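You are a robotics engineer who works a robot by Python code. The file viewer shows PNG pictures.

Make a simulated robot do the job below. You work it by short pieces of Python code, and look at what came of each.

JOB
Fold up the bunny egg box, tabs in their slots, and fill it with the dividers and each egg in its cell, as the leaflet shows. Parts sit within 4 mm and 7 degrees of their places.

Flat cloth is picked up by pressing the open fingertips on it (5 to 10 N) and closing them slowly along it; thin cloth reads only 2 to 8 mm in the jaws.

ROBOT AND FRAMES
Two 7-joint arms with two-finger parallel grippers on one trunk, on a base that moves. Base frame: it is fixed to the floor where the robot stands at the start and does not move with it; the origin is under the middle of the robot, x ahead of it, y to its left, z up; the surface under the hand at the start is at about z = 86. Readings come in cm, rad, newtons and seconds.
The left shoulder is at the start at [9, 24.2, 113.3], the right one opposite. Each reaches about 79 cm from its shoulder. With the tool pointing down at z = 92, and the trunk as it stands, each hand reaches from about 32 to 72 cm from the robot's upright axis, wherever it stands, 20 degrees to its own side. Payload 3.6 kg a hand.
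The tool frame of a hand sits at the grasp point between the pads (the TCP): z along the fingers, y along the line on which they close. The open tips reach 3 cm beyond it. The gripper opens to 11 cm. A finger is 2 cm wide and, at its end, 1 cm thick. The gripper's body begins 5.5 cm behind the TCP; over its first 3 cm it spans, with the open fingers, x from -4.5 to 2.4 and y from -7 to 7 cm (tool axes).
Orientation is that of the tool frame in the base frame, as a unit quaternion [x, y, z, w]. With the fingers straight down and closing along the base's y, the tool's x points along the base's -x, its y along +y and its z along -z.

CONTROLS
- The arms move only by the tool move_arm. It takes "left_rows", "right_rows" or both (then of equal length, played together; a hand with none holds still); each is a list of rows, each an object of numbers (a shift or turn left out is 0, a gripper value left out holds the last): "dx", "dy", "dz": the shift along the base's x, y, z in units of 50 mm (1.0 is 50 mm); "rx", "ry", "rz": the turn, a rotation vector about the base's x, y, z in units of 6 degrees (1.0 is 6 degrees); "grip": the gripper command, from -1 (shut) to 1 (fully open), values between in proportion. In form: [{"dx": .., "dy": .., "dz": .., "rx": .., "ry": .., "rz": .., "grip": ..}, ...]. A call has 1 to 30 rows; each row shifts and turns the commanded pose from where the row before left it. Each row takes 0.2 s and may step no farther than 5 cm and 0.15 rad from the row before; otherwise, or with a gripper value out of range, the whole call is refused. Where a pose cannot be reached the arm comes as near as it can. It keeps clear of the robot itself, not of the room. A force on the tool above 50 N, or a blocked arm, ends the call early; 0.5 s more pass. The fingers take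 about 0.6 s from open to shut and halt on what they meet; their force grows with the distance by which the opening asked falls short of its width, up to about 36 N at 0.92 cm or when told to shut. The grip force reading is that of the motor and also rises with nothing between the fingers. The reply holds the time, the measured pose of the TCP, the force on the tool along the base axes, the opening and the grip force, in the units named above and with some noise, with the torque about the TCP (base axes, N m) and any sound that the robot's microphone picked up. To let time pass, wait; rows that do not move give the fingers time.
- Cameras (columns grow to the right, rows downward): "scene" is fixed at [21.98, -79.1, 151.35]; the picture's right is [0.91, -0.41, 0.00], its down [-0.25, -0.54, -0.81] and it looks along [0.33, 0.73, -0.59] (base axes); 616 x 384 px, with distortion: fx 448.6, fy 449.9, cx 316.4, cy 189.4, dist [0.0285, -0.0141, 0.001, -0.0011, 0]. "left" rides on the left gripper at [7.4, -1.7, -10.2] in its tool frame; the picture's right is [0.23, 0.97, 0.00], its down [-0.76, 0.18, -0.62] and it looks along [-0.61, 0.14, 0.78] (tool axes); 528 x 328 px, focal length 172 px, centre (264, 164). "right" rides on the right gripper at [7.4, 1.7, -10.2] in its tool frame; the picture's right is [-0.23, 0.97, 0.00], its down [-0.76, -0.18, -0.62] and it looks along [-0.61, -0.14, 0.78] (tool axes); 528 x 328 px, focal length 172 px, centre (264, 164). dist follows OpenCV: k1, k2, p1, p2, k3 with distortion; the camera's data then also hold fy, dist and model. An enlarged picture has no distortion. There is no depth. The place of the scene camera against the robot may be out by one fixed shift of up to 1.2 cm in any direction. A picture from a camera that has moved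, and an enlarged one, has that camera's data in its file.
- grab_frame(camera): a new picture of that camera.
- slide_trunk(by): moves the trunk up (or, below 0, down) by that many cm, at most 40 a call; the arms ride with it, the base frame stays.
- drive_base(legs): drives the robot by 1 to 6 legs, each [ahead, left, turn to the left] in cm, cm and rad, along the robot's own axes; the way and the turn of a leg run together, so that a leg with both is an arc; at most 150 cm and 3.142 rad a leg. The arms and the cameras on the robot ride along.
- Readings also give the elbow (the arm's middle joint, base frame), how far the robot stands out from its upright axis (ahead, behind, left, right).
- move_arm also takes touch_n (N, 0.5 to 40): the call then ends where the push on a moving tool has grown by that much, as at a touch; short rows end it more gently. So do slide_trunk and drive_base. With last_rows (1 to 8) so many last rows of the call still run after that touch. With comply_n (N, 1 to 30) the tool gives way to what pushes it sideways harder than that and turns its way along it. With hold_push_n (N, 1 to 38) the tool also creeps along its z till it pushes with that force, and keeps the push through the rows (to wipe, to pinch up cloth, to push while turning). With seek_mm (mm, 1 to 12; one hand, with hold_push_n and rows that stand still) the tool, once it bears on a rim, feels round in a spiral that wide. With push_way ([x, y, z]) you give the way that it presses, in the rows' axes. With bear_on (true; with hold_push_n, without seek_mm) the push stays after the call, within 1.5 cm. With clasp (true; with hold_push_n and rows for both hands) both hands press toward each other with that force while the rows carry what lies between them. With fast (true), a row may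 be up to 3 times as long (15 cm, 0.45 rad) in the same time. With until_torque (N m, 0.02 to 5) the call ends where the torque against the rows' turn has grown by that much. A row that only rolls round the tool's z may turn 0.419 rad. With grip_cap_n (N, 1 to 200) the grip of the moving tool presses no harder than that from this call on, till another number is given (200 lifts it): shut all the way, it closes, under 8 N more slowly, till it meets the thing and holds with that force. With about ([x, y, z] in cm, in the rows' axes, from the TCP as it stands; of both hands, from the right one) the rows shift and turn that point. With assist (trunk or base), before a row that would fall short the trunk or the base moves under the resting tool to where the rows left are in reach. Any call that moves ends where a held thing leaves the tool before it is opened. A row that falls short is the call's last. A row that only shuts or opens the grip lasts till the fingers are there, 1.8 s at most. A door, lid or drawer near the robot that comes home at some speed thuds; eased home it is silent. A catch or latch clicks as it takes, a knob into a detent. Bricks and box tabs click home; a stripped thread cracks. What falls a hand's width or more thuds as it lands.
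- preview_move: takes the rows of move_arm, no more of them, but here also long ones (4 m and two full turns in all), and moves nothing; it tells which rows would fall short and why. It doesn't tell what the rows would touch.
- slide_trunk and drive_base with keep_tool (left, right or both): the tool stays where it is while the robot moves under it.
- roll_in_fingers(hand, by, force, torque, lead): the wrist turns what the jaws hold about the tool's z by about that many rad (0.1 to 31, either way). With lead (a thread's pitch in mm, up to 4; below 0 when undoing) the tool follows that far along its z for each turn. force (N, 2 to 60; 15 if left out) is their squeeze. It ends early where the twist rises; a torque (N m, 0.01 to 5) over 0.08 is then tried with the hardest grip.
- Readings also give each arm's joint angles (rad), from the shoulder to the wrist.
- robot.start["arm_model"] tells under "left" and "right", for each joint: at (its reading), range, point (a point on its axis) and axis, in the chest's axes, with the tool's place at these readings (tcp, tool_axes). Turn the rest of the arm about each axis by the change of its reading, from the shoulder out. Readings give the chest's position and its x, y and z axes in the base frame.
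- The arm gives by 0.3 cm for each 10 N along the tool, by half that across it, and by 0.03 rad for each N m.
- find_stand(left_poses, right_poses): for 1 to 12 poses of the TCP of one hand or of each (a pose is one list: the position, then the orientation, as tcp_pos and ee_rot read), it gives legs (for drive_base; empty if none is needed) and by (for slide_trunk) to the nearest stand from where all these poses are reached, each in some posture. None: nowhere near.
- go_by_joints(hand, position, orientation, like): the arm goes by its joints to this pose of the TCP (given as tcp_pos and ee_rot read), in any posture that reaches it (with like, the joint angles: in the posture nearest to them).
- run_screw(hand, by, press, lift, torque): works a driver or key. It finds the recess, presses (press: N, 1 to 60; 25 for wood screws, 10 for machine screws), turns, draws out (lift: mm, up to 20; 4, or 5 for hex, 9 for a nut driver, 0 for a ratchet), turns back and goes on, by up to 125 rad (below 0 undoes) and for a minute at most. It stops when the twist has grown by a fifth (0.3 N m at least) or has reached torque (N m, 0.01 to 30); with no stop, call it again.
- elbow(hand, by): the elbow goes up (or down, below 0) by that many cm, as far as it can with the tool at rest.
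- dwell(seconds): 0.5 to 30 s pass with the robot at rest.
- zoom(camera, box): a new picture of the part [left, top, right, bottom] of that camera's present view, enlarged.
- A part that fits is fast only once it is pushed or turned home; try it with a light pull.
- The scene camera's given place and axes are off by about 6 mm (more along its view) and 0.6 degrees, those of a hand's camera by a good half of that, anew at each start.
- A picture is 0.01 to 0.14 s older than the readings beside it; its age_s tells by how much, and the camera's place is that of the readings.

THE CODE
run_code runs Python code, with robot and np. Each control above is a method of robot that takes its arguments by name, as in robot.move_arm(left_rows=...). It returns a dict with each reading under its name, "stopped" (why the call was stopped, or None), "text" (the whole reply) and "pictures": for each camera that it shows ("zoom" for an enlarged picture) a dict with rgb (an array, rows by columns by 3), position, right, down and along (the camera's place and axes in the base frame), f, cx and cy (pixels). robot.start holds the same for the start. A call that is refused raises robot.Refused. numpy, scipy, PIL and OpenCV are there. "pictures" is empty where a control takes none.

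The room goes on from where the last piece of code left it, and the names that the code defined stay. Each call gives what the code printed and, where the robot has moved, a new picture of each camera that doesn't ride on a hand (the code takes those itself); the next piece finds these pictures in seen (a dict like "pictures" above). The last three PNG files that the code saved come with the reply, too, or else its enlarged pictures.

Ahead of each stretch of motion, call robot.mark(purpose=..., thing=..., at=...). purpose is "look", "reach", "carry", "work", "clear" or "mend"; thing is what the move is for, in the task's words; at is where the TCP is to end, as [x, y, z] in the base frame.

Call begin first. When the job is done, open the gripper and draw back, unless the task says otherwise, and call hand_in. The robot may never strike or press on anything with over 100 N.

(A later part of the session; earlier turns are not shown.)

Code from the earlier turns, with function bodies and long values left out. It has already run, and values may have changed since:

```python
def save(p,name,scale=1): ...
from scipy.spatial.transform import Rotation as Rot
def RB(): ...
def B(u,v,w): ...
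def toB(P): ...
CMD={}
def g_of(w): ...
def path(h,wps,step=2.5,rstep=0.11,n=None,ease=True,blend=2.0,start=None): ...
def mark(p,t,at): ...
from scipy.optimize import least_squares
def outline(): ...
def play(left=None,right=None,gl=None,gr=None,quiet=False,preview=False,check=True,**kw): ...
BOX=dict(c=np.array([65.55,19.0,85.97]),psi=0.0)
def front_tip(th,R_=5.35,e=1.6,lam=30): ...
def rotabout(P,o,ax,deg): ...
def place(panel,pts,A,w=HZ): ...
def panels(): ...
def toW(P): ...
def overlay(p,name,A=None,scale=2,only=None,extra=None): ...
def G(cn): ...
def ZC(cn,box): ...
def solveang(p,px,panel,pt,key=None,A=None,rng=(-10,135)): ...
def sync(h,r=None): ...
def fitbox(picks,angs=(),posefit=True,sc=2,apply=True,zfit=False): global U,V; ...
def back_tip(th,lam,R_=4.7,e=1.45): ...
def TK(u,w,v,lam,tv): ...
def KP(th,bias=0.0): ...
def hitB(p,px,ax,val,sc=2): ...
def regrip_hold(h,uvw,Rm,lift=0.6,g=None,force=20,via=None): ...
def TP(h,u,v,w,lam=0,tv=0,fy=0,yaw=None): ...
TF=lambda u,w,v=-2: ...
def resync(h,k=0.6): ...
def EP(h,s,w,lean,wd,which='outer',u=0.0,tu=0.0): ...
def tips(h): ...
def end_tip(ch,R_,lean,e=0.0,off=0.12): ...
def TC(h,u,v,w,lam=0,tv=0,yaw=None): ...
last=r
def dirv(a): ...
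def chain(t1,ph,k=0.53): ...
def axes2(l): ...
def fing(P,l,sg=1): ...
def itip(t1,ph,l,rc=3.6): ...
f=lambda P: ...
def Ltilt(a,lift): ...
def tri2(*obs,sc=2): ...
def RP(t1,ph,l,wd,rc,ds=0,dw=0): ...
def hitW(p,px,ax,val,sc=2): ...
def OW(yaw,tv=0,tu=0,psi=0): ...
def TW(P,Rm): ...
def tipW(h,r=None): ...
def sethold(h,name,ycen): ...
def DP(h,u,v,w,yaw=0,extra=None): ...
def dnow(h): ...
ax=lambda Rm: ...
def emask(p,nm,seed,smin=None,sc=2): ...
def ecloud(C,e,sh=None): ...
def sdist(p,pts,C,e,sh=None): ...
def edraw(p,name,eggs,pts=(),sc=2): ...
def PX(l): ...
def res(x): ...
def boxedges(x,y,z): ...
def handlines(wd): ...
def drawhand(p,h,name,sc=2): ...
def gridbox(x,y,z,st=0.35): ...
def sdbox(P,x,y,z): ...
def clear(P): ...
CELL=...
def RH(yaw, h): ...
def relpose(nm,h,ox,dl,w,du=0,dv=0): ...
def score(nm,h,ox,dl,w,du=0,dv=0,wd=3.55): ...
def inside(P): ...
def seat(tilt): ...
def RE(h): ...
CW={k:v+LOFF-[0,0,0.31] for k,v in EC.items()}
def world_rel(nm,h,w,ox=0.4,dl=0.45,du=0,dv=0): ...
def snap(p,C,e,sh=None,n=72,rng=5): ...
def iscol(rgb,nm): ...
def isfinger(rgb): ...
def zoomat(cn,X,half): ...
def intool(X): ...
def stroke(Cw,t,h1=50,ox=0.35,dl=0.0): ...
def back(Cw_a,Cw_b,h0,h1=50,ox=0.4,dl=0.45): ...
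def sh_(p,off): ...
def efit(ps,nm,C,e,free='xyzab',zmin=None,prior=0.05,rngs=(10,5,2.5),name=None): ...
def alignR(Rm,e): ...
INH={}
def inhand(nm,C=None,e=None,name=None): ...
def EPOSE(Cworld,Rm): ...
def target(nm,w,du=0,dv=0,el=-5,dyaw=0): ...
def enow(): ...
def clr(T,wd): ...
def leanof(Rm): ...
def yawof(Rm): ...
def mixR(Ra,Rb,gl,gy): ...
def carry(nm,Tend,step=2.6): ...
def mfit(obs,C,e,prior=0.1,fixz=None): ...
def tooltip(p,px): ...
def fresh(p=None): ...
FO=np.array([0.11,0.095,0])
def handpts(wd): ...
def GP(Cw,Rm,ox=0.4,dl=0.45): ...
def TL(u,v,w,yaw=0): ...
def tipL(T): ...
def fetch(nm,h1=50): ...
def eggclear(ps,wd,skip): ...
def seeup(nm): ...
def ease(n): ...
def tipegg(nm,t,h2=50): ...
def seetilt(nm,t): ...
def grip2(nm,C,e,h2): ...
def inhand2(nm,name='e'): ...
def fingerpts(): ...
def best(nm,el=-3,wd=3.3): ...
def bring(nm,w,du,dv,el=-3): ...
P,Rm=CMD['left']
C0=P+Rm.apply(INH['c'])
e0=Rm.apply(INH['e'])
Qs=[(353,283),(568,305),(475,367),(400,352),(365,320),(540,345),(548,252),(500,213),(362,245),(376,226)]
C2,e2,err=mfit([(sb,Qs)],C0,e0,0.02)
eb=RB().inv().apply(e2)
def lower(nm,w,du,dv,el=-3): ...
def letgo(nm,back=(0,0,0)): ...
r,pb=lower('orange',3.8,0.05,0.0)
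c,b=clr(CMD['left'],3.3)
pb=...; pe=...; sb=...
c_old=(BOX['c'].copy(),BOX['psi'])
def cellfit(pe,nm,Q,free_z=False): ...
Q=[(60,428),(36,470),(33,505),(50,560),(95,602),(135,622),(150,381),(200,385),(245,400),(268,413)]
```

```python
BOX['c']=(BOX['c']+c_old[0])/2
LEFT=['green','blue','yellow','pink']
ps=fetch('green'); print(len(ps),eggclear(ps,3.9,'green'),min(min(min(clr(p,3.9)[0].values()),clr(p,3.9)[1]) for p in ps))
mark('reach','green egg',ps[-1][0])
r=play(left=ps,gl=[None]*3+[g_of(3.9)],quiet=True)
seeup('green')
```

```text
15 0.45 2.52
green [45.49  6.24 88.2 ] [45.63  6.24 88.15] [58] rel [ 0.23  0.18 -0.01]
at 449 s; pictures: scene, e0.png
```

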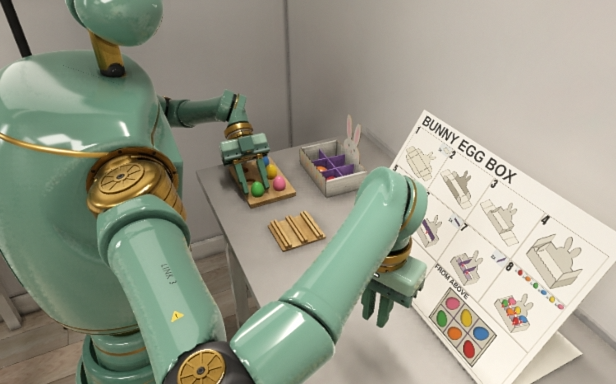

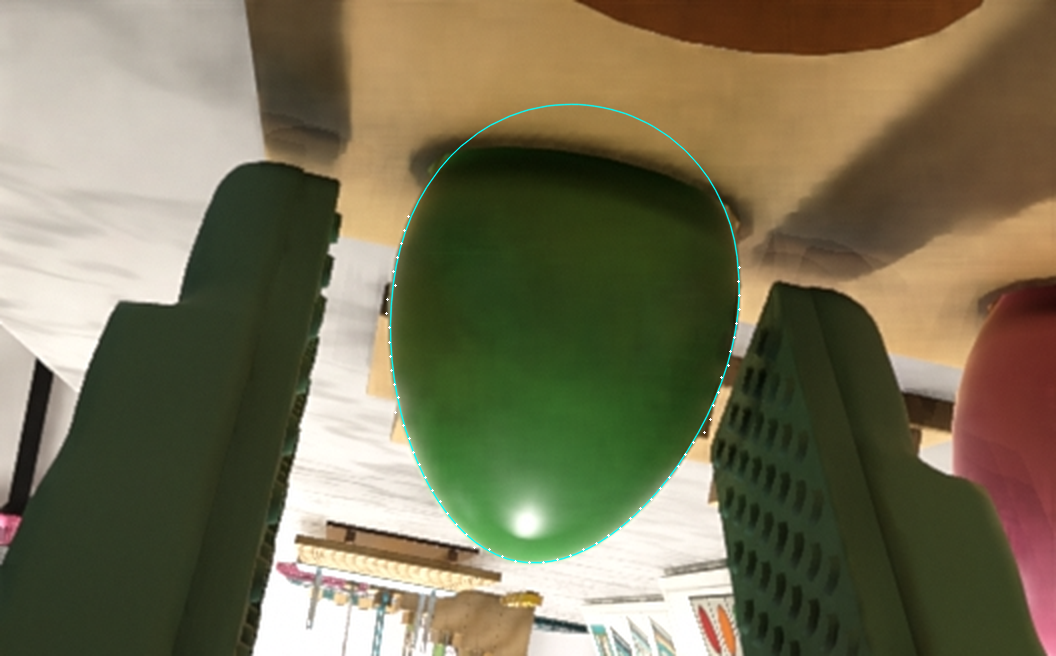

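```python
C,e=tipegg('green',56,46)
C,e=seetilt('green',45)
```

```text
grip 2.92 7.5 [0.2, 0.9, 0.1]
tipped None 2.93 [1.8, 1.1, 1.6]
[45.38  5.34 88.53] [-0.372 -0.863  0.342] tilt 70.0 [54, 72] rel [-0.13 -0.05  0.52]
[45.41  5.88 88.44] [ 0.015 -0.749  0.663] tilt 48.5 [58] widest [45.41  6.11 88.24] rel [ 0.36 -0.14  0.28]
at 455 s; pictures: scene, e1.png, e0.png
```

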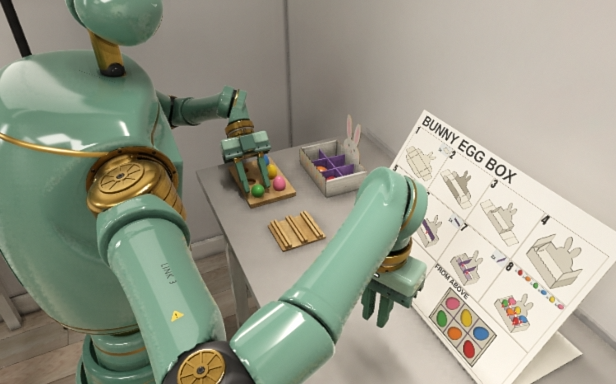

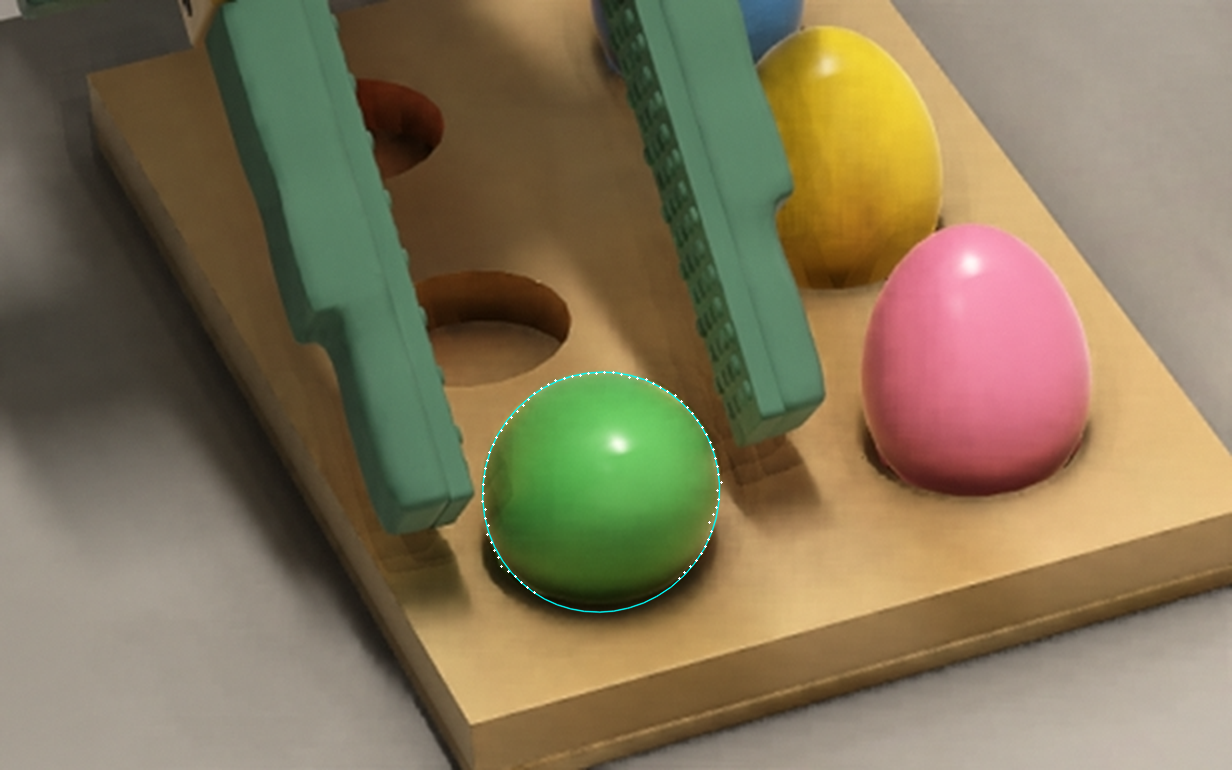

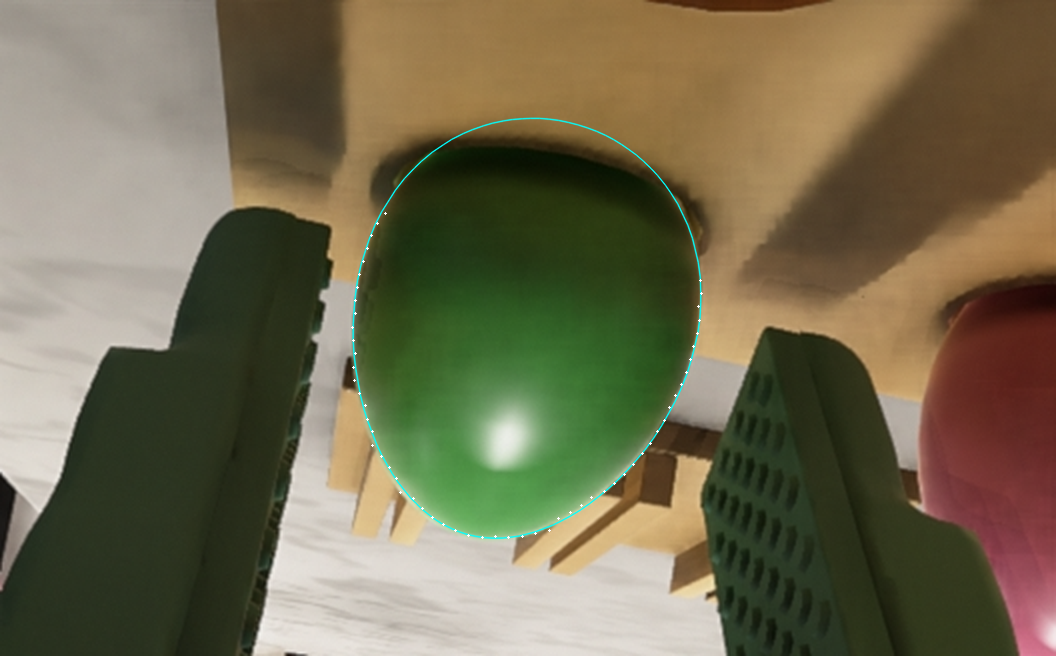

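```python
Cw=CW['green']+[0,-0.14,-0.11]; pe=zoomat('left',Cw,36); ps_=zoomat('scene',CW['green'],22)
Ql=[(385,213),(366,260),(354,330),(360,400),(385,470),(440,523),(495,539),(550,530),(610,492),(665,420),(692,355),(701,295),(695,250)]
for t in (30,35,40,45,50,55,60):
    e0=np.array([0,-np.sin(np.radians(t)),np.cos(np.radians(t))])
    s=least_squares(lambda x:np.r_[sdist(pe,PX(Ql),Cw+0.31*e0+x[:3],e0+[x[3],0,0]),x[1]*0.2],np.zeros(4)); print(t,(Cw+s.x[:3]).round(2),s.x[3].round(2),np.sqrt(np.mean(s.fun**2)).round(3))
```

```text
30 [45.43  5.97 88.06] -0.03 0.039
35 [45.43  5.98 88.11] -0.02 0.033
40 [45.43  6.   88.16] -0.01 0.025
45 [45.43  6.03 88.22] -0.0 0.018
50 [45.43  6.08 88.28] 0.0 0.013
55 [45.42  6.12 88.34] 0.0 0.018
60 [45.41  6.18 88.41] 0.02 0.029
at 455 s; pictures: 839_zoom.png, 841_zoom.png
```

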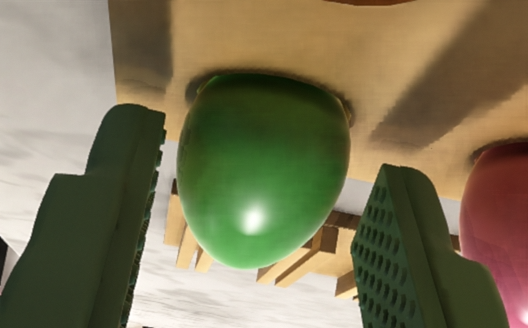

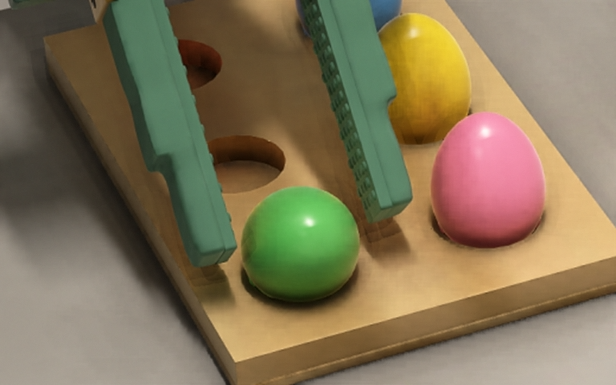

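```python
e=np.array([0,-np.sin(np.radians(49)),np.cos(np.radians(49))]); C=np.array([45.43,6.07,88.27])+0.31*e
grip2('green',C,e,43)
def best(nm,el=0,wd=3.32):
    u,v,_=CELL[nm]
    for o in (0.0,0.1,0.15,0.2,0.25):
        du,dv=-np.sign(u)*o,-np.sign(v)*o
        for w in np.arange(3.3,5.7,0.05):
            T,h=target(nm,w,du,dv,el); c,b=clr(T,wd); c0=clr(T,2.95)[0]
            if c['div']>=0.2 and min(c.values())>=0.05 and min(c0.values())>0.12: print(nm,'offset',o,'w',round(w,2),'lean',round(h,1),c0,c,b); break
best('green')
```

```text
grip 2.9 7.8 [-0.3, 1.0, 0.2]
in hand [0.22 0.12 3.43] [-1.     0.002  0.008] [90] width 2.9
green offset 0.0 w 4.55 lean -0.5 {'div': 1.13, 'front': 0.19, 'end': 0.15, 'bunny': 5.12} {'div': 1.13, 'front': 0.06, 'end': 0.15, 'bunny': 4.99} 2.23
green offset 0.1 w 4.5 lean -0.5 {'div': 1.08, 'front': 0.29, 'end': 0.15, 'bunny': 5.02} {'div': 1.08, 'front': 0.15, 'end': 0.1, 'bunny': 4.88} 2.13
green offset 0.15 w 4.45 lean -0.5 {'div': 1.03, 'front': 0.34, 'end': 0.17, 'bunny': 4.97} {'div': 1.03, 'front': 0.2, 'end': 0.06, 'bunny': 4.83} 2.08
green offset 0.2 w 3.65 lean -0.5 {'div': 0.23, 'front': 0.38, 'end': 0.21, 'bunny': 4.91} {'div': 0.23, 'front': 0.25, 'end': 0.08, 'bunny': 4.78} 2.03
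green offset 0.25 w 3.65 lean -0.5 {'div': 0.23, 'front': 0.43, 'end': 0.26, 'bunny': 4.86} {'div': 0.23, 'front': 0.3, 'end': 0.13, 'bunny': 4.73} 1.98
at 458 s; pictures: scene, e0.png
```

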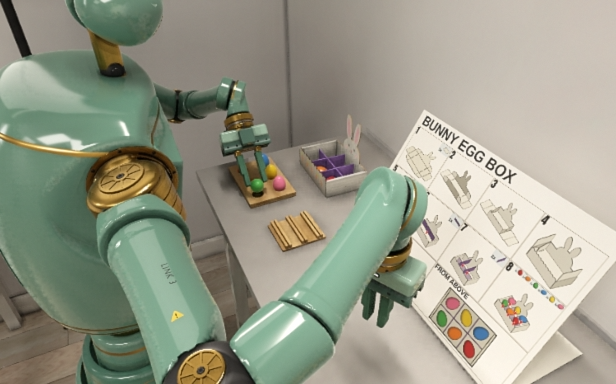

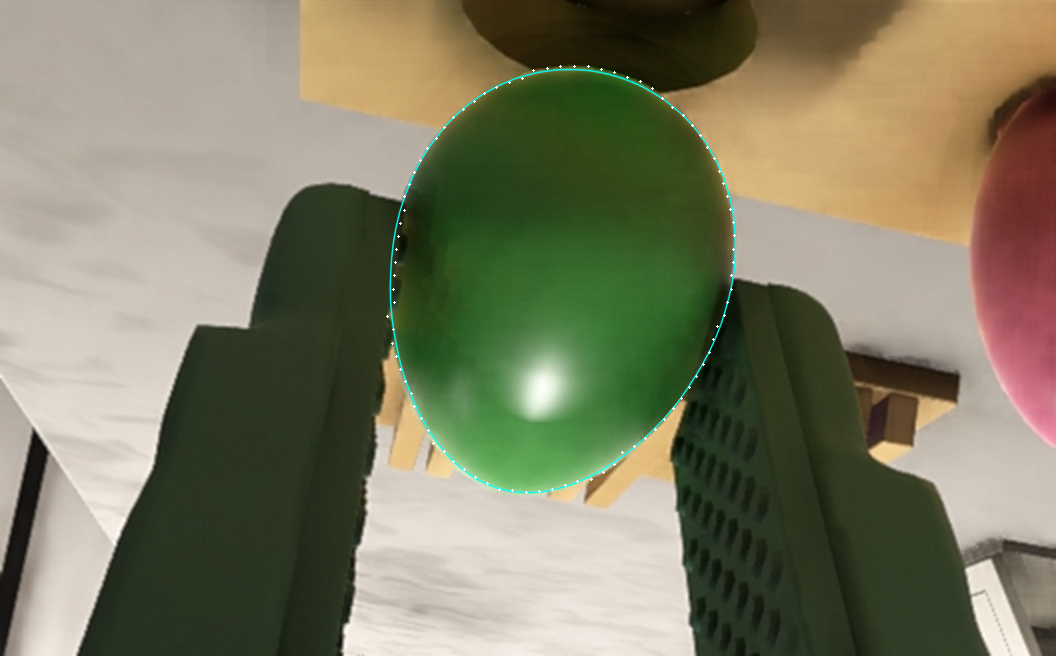

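```python
pb=bring('green',3.75,0.03,-0.18,0)
sb=ZC('scene',[300,130,365,190]); save(sb,'sb.png',2)
```

```text
rows 27 clear 0.97 1.49
None 2.9 (array([-2.37,  4.82,  5.97]), np.float64(44.8), np.float64(-0.1))
at 464 s; pictures: scene, pb.png, sb.png
```

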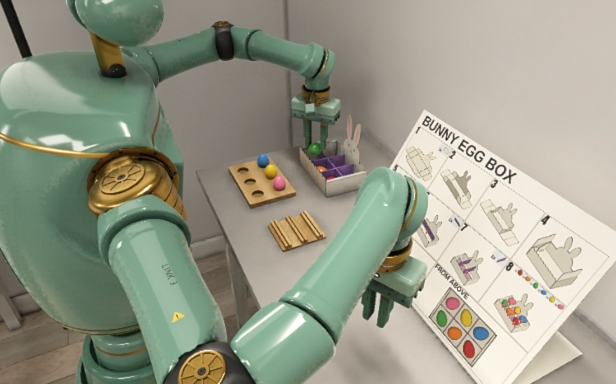

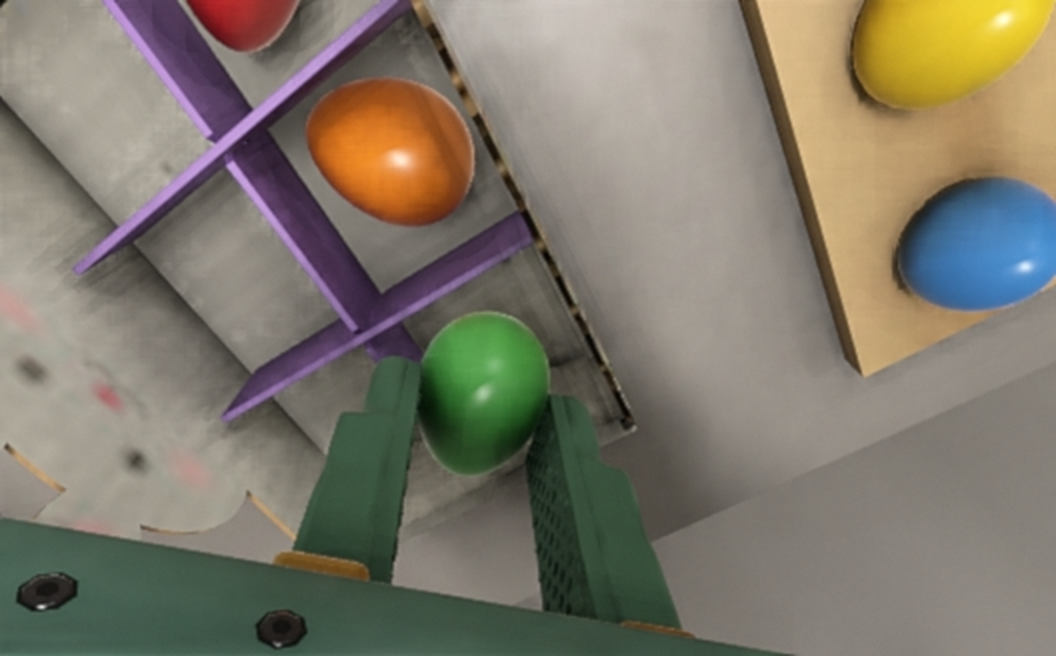

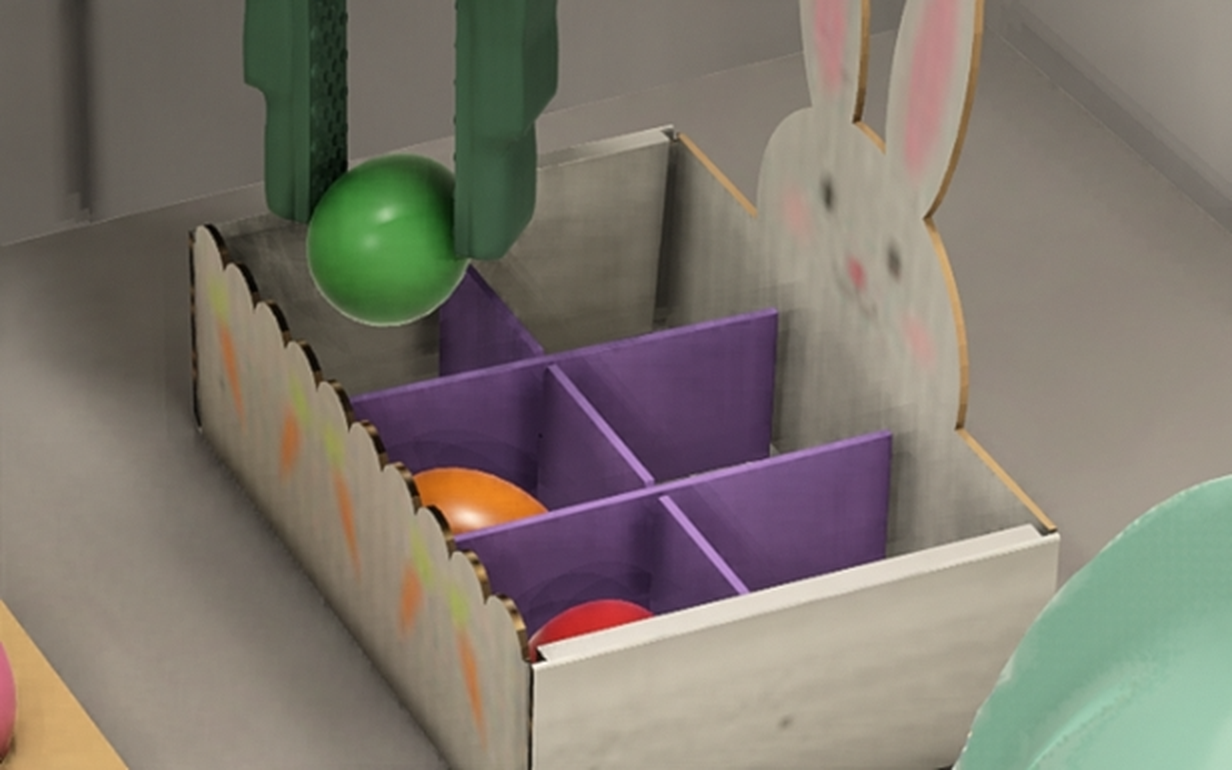

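```python
for nm,px,w in [('L front out',(636,429),4.72),('head junction',(247,492),4.75),('back top',(290,536),4.75),('floor back',(0,98),0.17),('floor back2',(325,450),0.17),('scallop',(455,75),5.3),('scallop2',(560,280),5.3),('scallop3',(612,385),5.3),
  ('cross L',(364,337),3.77),('cross R',(220,149),3.77),('s2 front',(532,239),3.77),('s2 back',(222,418),3.77),('s1 back',(74,271),3.77),('strip in',(598,436),4.75),('floor left',(560,366),0.17)]: print(nm,hitB(pb,px,2,w).round(2))
Q=[(306,130),(325,97),(375,78),(430,88),(465,125),(474,165),(455,208),(415,226),(365,212),(322,172)]
cellfit(pb,'orange',Q)
z2=ZC('left',[250,100,330,175]); save(z2,'z2.png',2)
```

```text
L front out [-5.31  8.45  4.72]
head junction [5.58 4.31 4.75]
back top [5.67 6.32 4.75]
floor back [ 5.37 -6.73  0.17]
floor back2 [5.23 6.19 0.17]
scallop [-5.34 -0.99  5.3 ]
scallop2 [-5.34  3.46  5.3 ]
scallop3 [-5.3   6.52  5.3 ]
cross L [-0.11  2.56  3.77]
cross R [-0.06 -2.59  3.77]
s2 front [-5.13  2.75  3.77]
s2 back [5.01 2.32 3.77]
s1 back [ 5.05 -2.63  3.77]
strip in [-4.31  8.08  4.75]
floor left [-3.83  7.79  0.17]
orange [-2.93 -0.41  1.76] yaw -45.0 el -6.9 0.037
at 464 s; pictures: z2.png
```

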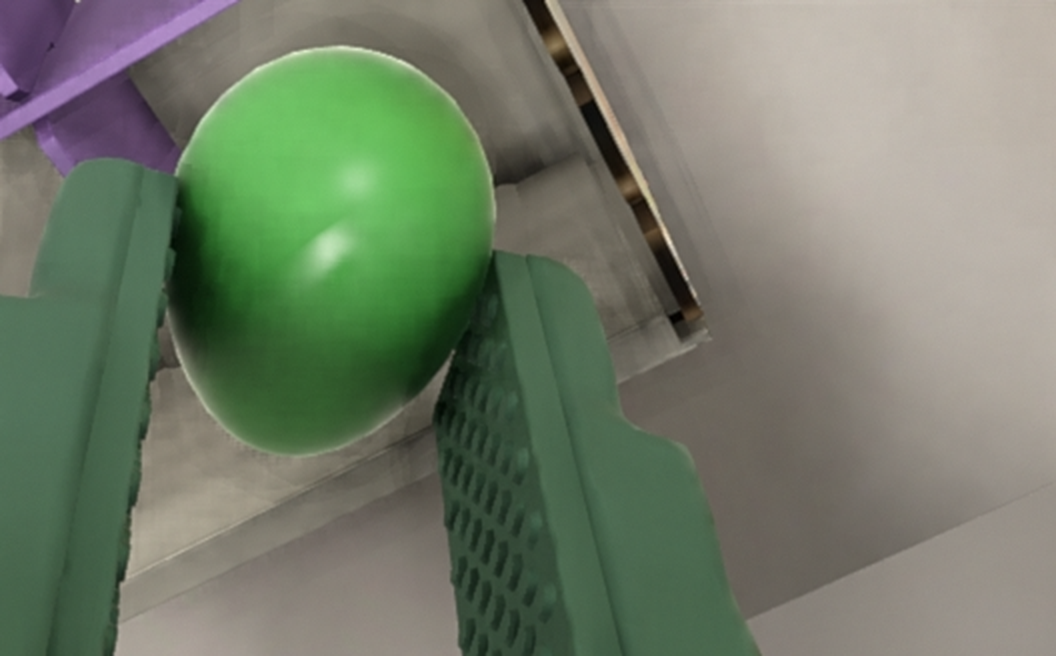

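```python
print(hitB(z2,(665,317),2,4.75).round(2),hitB(z2,(130,582),2,4.75).round(2),hitB(z2,(710,338),2,4.72).round(2))
BOX['c']=B(0.07,-0.11,0)
r,pb=lower('green',3.72,0.03,-0.18,0)
c,b=clr(CMD['left'],3.3)
if r['stopped'] is None and c['div']>0.12 and min(c['front'],c['end'])>-0.03 and abs(r['left_mean force'][2])<1.2: pb,pe,sb=letgo('green',(0.08,-0.08,0))
else: save(pb,'pb.png',2)
```

```text
[-5.    7.92  4.75] [2.35 7.93 4.75] [-5.33  8.46  4.72]
None [0.47, 0.05, -0.04] (array([-2.8 ,  5.21,  3.79]), np.float64(45.2), np.float64(-0.1)) {'div': 0.37, 'front': 0.08, 'end': 0.08, 'bunny': 5.21} ({'div': 0.36, 'front': -0.05, 'end': -0.05, 'bunny': 5.09}, 2.33)
at 466 s; pictures: scene, pb.png
```

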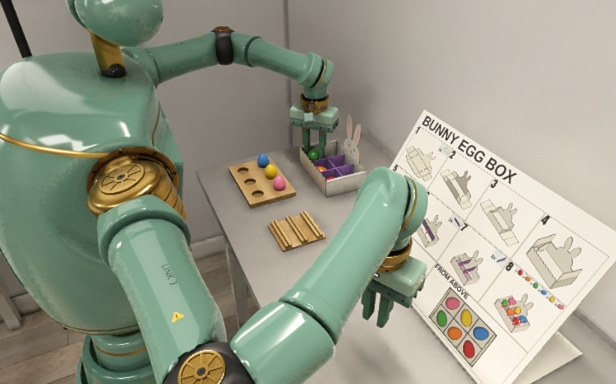

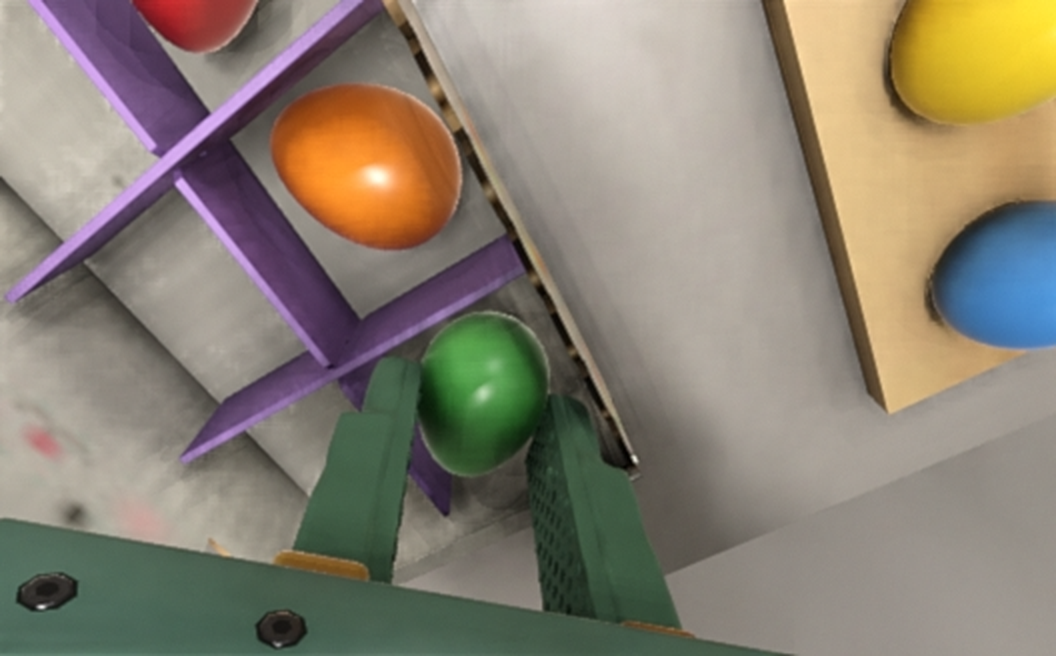

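```python
P,Rm=CMD['left']; T=(P+RB().apply([0.07,-0.07,-0.05]),Rm)
play(left=[T,T],quiet=True); fresh(); print(enow(),clr(CMD['left'],3.3))
pb,pe,sb=letgo('green',(0.05,-0.05,0))
```

```text
(array([-2.86,  5.23,  3.73]), np.float64(45.3), np.float64(-0.1)) ({'div': 0.31, 'front': -0.07, 'end': -0.07, 'bunny': 5.14}, 2.38)
3.19 []
egg [-2.61  5.16  1.75] 29.5 -7.8 [76]
at 468 s; pictures: scene, pb.png, e0.png, sb.png
```

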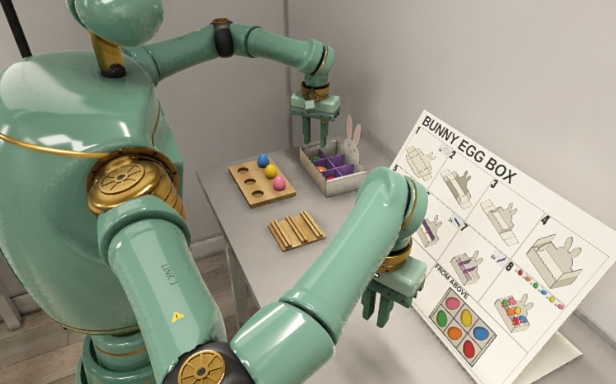

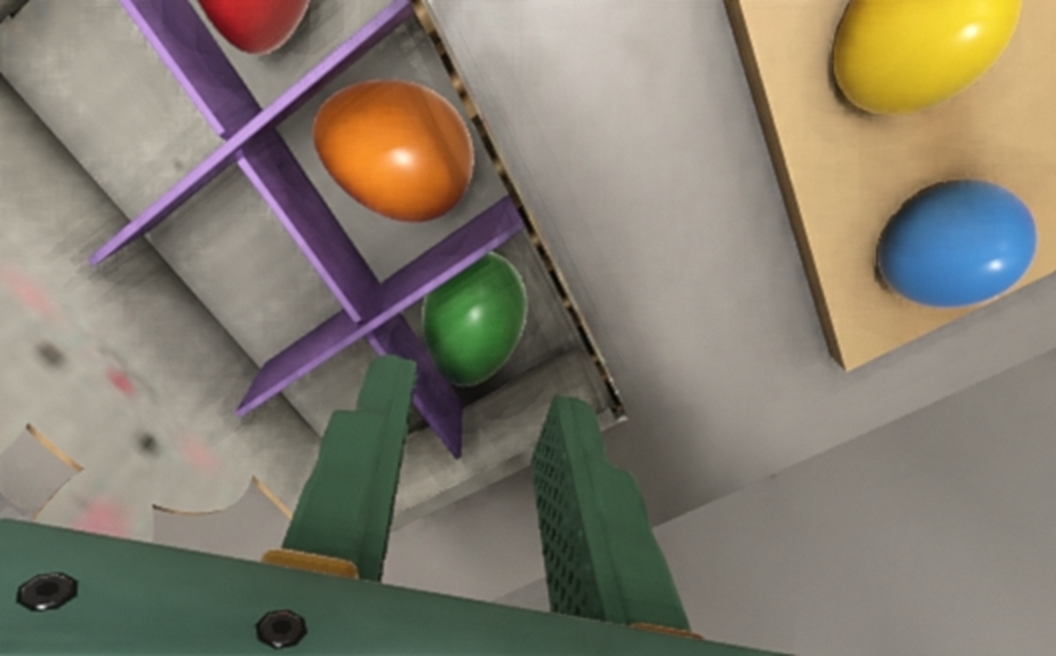

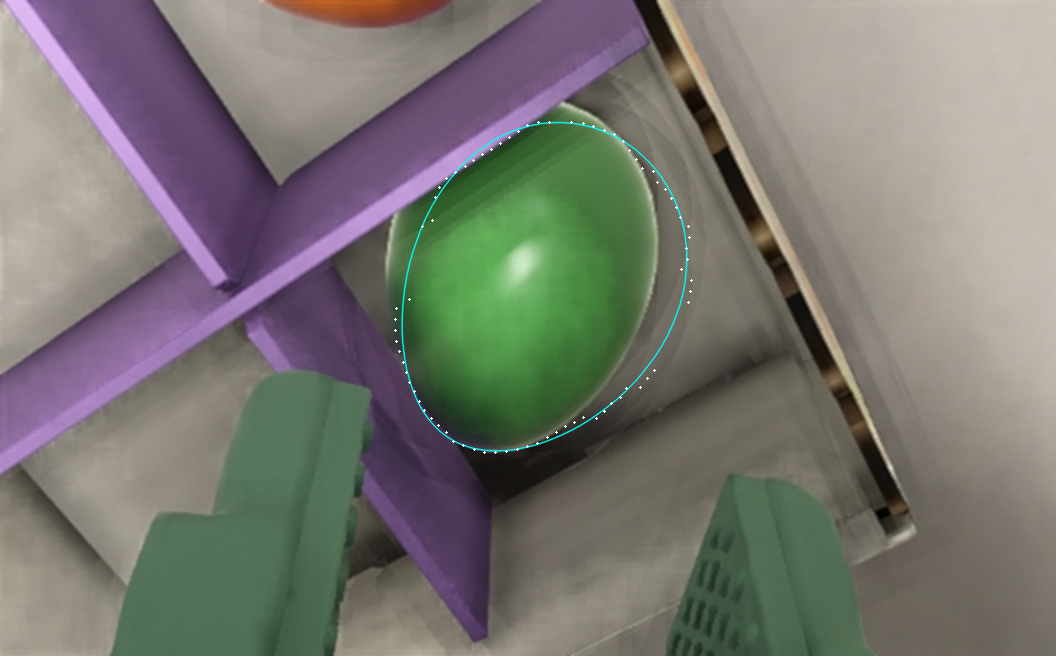

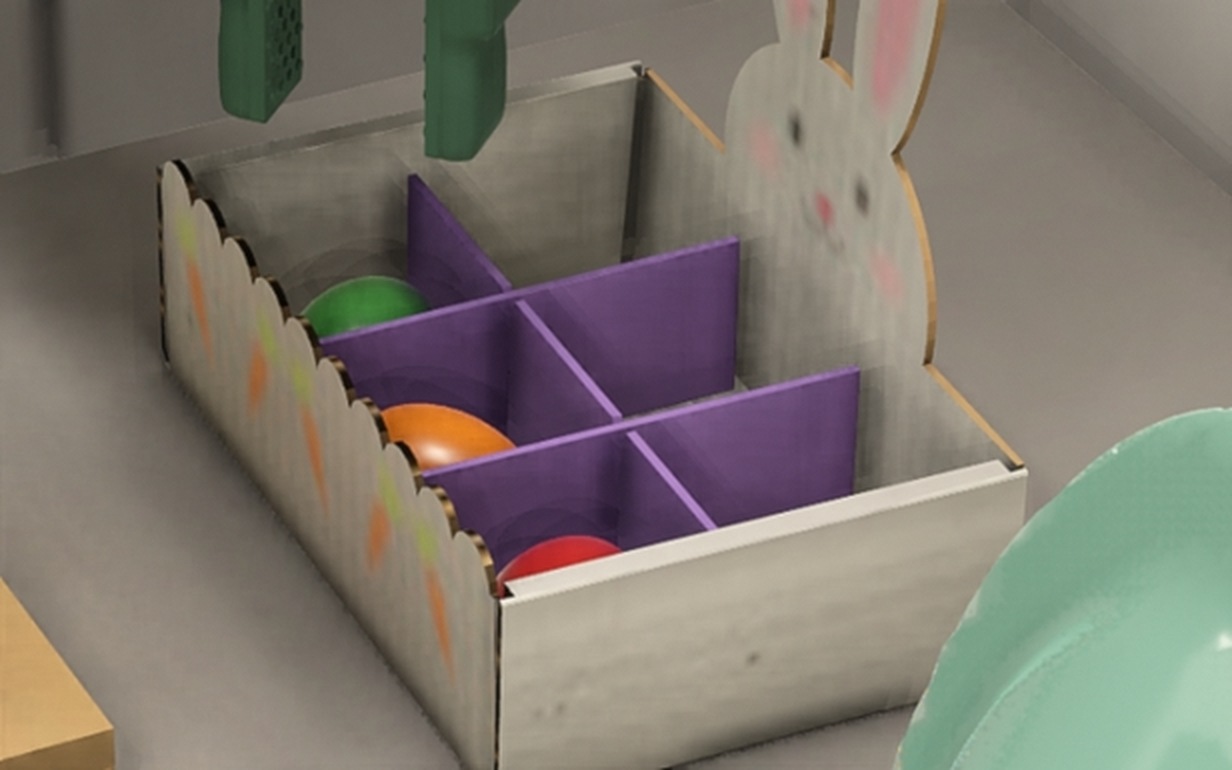

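```python
Q=[(565,102),(610,128),(645,175),(658,235),(650,295),(620,360),(570,423),(505,450),(455,437),(415,388),(392,325),(386,265),(392,218)]
cellfit(pe,'green',Q)
for nm,px,w in [('L front out',(626,418),4.72),('cross L',(366,327),3.77),('cross R',(231,145),3.77),('s2 front',(524,225),3.77),('s2 back',(237,413),3.77),('s1 back',(90,263),3.77),('L left end',(458,456),3.77),('scallop',(455,75),5.3)]: print(nm,hitB(pb,px,2,w).round(2))
Q=[(313,130),(332,97),(380,80),(430,89),(463,122),(474,162),(456,204),(417,222),(369,209),(328,170)]
cellfit(pb,'orange',Q)
```

```text
green [-2.55  4.88  1.76] yaw 47.6 el 1.6 0.023
L front out [-5.5   8.72  4.72]
cross L [-0.29  2.79  3.77]
cross R [-0.26 -2.37  3.77]
s2 front [-5.36  2.76  3.77]
s2 back [4.8  2.9  3.77]
s1 back [ 4.88 -2.36  3.77]
L left end [-0.22  7.79  3.77]
scallop [-5.56 -0.8   5.3 ]
orange [-3.15 -0.15  1.76] yaw -45.9 el -1.3 0.037
at 468 s; pictures: none, as the robot has not moved
```

```python
BOX['c']=B(-0.06,0.08,0)
def trial(nm,flip,h,lat,w,ox=0.4,dl=0.45,wd=3.3):
    u,v,yaw=CELL[nm]; d=np.r_[dirv(yaw),0]; l=np.r_[dirv(yaw+90),0]*(-1 if flip else 1)
    Rm=RH(yaw,h)*Rot.from_euler('z',180 if flip else 0,degrees=True); Cw=np.array([u,v,w])+lat*l-0.31*d
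    T=GP(B(*Cw),RB()*Rm,-ox if flip else ox,dl); return T
for nm,flip in (('yellow',0),('pink',1),('blue',1)):
    for h in ((-15,-20,-25,-30) if nm!='pink' else (0,-5,-10,-15)):
        for ox in (0.2,0.45):
            for w in np.arange(3.3,5.7,0.05):
                c,b=clr(trial(nm,flip,h,0.5,w,ox),3.3)
                if c['div']>=0.2 and min(c.values())>=0.05: print(nm,h,ox,round(w,2),c,b); break
```

```text
yellow -15 0.2 3.9 {'div': 0.22, 'front': 4.27, 'end': 4.99, 'bunny': 0.49} -0.44
yellow -15 0.45 3.85 {'div': 0.24, 'front': 4.44, 'end': 4.87, 'bunny': 0.32} -0.44
yellow -20 0.2 3.95 {'div': 0.2, 'front': 4.1, 'end': 4.82, 'bunny': 0.53} 0.12
yellow -20 0.45 3.9 {'div': 0.23, 'front': 4.27, 'end': 4.91, 'bunny': 0.36} -0.1
yellow -25 0.2 4.05 {'div': 0.22, 'front': 3.94, 'end': 4.66, 'bunny': 0.57} 0.92
yellow -25 0.45 3.95 {'div': 0.23, 'front': 4.09, 'end': 4.82, 'bunny': 0.41} 0.7
yellow -30 0.2 4.1 {'div': 0.2, 'front': 3.74, 'end': 4.49, 'bunny': 0.62} 1.72
yellow -30 0.45 4.0 {'div': 0.22, 'front': 3.89, 'end': 4.64, 'bunny': 0.47} 1.5
pink 0 0.2 3.7 {'div': 0.24, 'front': 4.79, 'end': 0.23, 'bunny': 0.4} 0.64
pink 0 0.45 3.7 {'div': 0.24, 'front': 4.96, 'end': 0.4, 'bunny': 0.22} 0.4
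pink -5 0.2 3.75 {'div': 0.22, 'front': 4.61, 'end': 0.16, 'bunny': 0.42} 1.42
pink -5 0.45 3.75 {'div': 0.24, 'front': 4.79, 'end': 0.34, 'bunny': 0.25} 1.18
pink -10 0.2 3.8 {'div': 0.2, 'front': 4.44, 'end': 0.11, 'bunny': 0.45} 2.23
pink -10 0.45 3.8 {'div': 0.24, 'front': 4.62, 'end': 0.28, 'bunny': 0.28} 1.99
pink -15 0.2 3.9 {'div': 0.22, 'front': 4.27, 'end': 0.05, 'bunny': 0.49} 2.94
pink -15 0.45 3.85 {'div': 0.24, 'front': 4.44, 'end': 0.22, 'bunny': 0.32} 2.8
blue -15 0.2 4.3 {'div': 0.62, 'front': 4.39, 'end': 0.08, 'bunny': 0.49} -0.44
blue -15 0.45 4.3 {'div': 0.69, 'front': 4.58, 'end': 0.07, 'bunny': 0.32} -0.45
blue -20 0.2 4.25 {'div': 0.5, 'front': 4.19, 'end': 0.09, 'bunny': 0.53} 0.07
blue -20 0.45 4.25 {'div': 0.58, 'front': 4.37, 'end': 0.08, 'bunny': 0.36} -0.1
blue -25 0.2 4.15 {'div': 0.32, 'front': 3.97, 'end': 0.06, 'bunny': 0.57} 0.72
blue -25 0.45 4.05 {'div': 0.33, 'front': 4.12, 'end': 0.05, 'bunny': 0.41} 0.52
blue -30 0.2 4.1 {'div': 0.2, 'front': 3.74, 'end': 0.1, 'bunny': 0.62} 1.25
blue -30 0.45 4.0 {'div': 0.22, 'front': 3.89, 'end': 0.09, 'bunny': 0.47} 1.22
at 468 s; pictures: none, as the robot has not moved
```

```python
LEFT=['blue','yellow','pink']
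ps=fetch('yellow'); print(len(ps),eggclear(ps,3.9,'yellow'),min(min(min(clr(p,3.9)[0].values()),clr(p,3.9)[1]) for p in ps))
print('at 57',eggclear([GP(CW['yellow'],RE(57),0.35,0.42)],2.95,'yellow'),'at 52',eggclear([GP(CW['yellow'],RE(52),0.35,0.42)],2.95,'yellow'))
assert eggclear(ps,3.9,'yellow')>0.3
mark('reach','yellow egg',ps[-1][0])
r=play(left=ps,gl=[None]*3+[g_of(3.9)],quiet=True)
pe=zoomat('left',CW['yellow'],36); save(pe,'e0.png',2); fresh(pe)
ps_=zoomat('scene',CW['yellow'],22); save(ps_,'e1.png',2)
```

```text
25 0.45 2.41
at 57 0.54 at 52 0.7
at 474 s; pictures: scene, e0.png, e1.png
```

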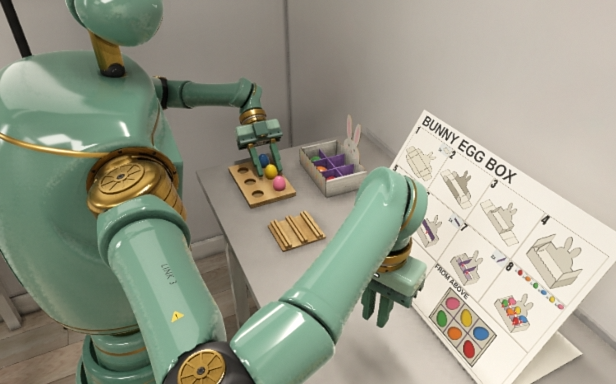

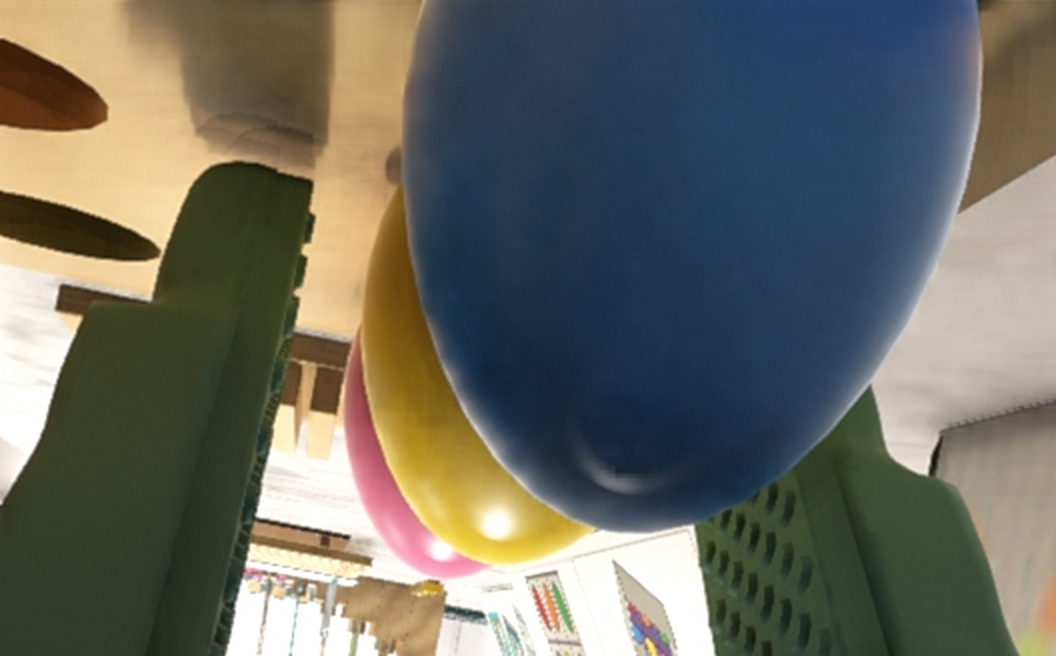

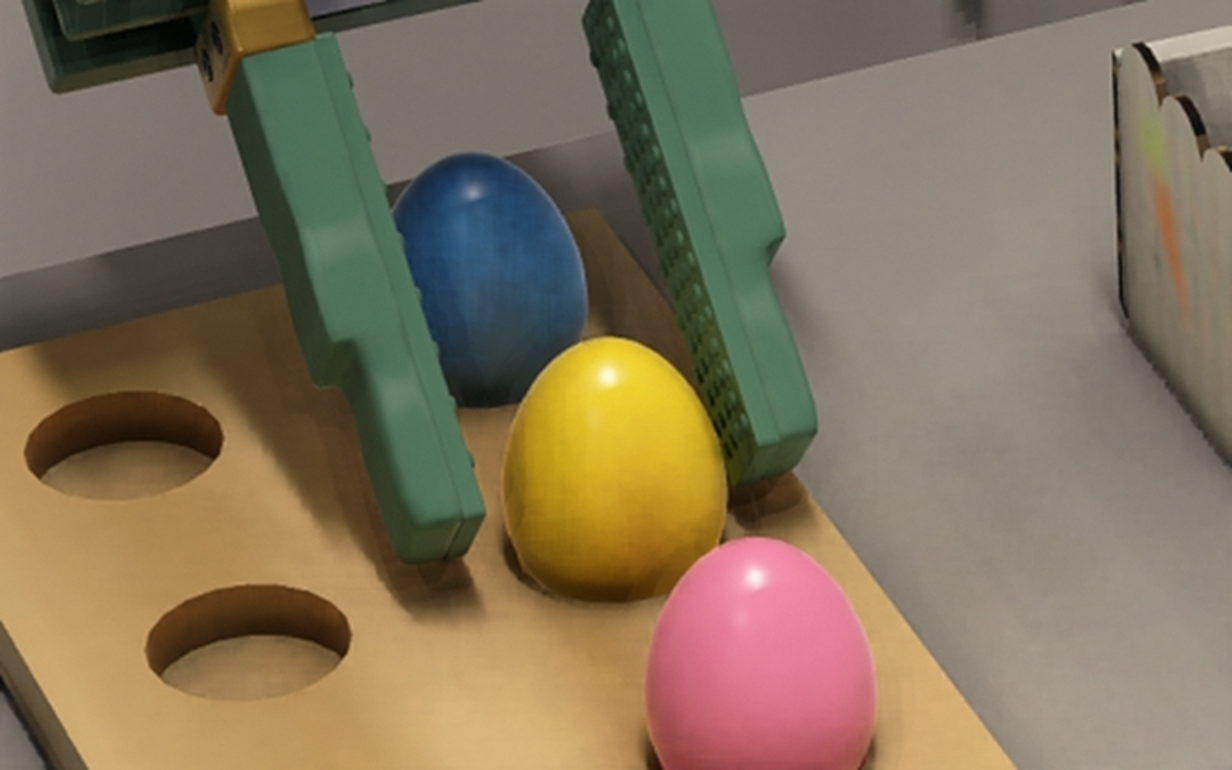

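```python
Ql=[(402,183),(375,240),(363,310),(368,390),(390,470),(440,535),(497,564),(550,552),(590,528)]
Cw=CW['yellow']; s=least_squares(lambda x:sdist(pe,PX(Ql),Cw+[x[0],0,0.31+x[1]],[0,0,1]),np.zeros(2)); CW['yellow']=Cw+[s.x[0],0,s.x[1]]; print(s.x.round(2),(intool(CW['yellow'])-FO-[0,0,2.94]).round(2))
def tipegg(nm,t,h2=50,sg=1,dz=0.12):
    """sg=1: hand on the left, egg tips to the right; sg=-1: the other way"""
    Cw=CW[nm]; T=GP(Cw,RE(50*sg),0.3*sg,0.0)
    mark('reach',nm+' egg',T[0])
    r=play(left=[T]*4,gl=[None,-1],grip_cap_n=8,quiet=True); print('grip',r['left_width'],r['left_finger_force'],r['left_contact_force'])
    if not 2.7<r['left_width']<3.2: raise RuntimeError('grip')
    d=np.array([0,-0.08*sg,dz]); n=int(np.ceil(t/7.0))+1
    st=[GP(Cw+d*x+[0,0,0.42*np.sin(np.pi*x)**0.6],RE(sg*(50-t*x)),0.3*sg,0.0) for x in np.clip(ease(n),0,0.99999)]
    mark('work',nm+' egg (tip it in its socket)',st[-1][0])
    r=play(left=st,quiet=True); print('tipped',r['stopped'],r['left_width'],r['left_contact_force'])
    n=int(np.ceil((t+h2-50)/7.0))+1; C2=Cw+d+[0,0,-0.03]
    ps=[st[-1]]*2+[GP(Cw+d+(C2-Cw-d)*x,RE(sg*(50-t+(t+h2-50)*x)),(0.3+0.1*x)*sg,0.45*x) for x in ease(n)]
    mark('reach',nm+' egg (grip it crosswise)',ps[-1][0])
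    r=play(left=ps[:6],gl=g_of(3.9),quiet=True); pm=zoomat('left',Cw,36)
    r=play(left=ps[6:],quiet=True)
    pe=zoomat('left',Cw,36); fresh(pe); ps_=zoomat('scene',Cw,22)
    save(pm,'e2.png',2); save(pe,'e0.png',2); save(ps_,'e1.png',2); return pm,pe,ps_
pm,pe,ps_=tipegg('yellow',70,52,1,0.2)
```

```text
[-0.09  0.04] [0.2  0.18 0.02]
grip 2.94 7.6 [0.3, 0.0, 0.6]
tipped None 2.94 [0.5, 0.5, -0.3]
at 482 s; pictures: scene, e2.png, e0.png, e1.png
```

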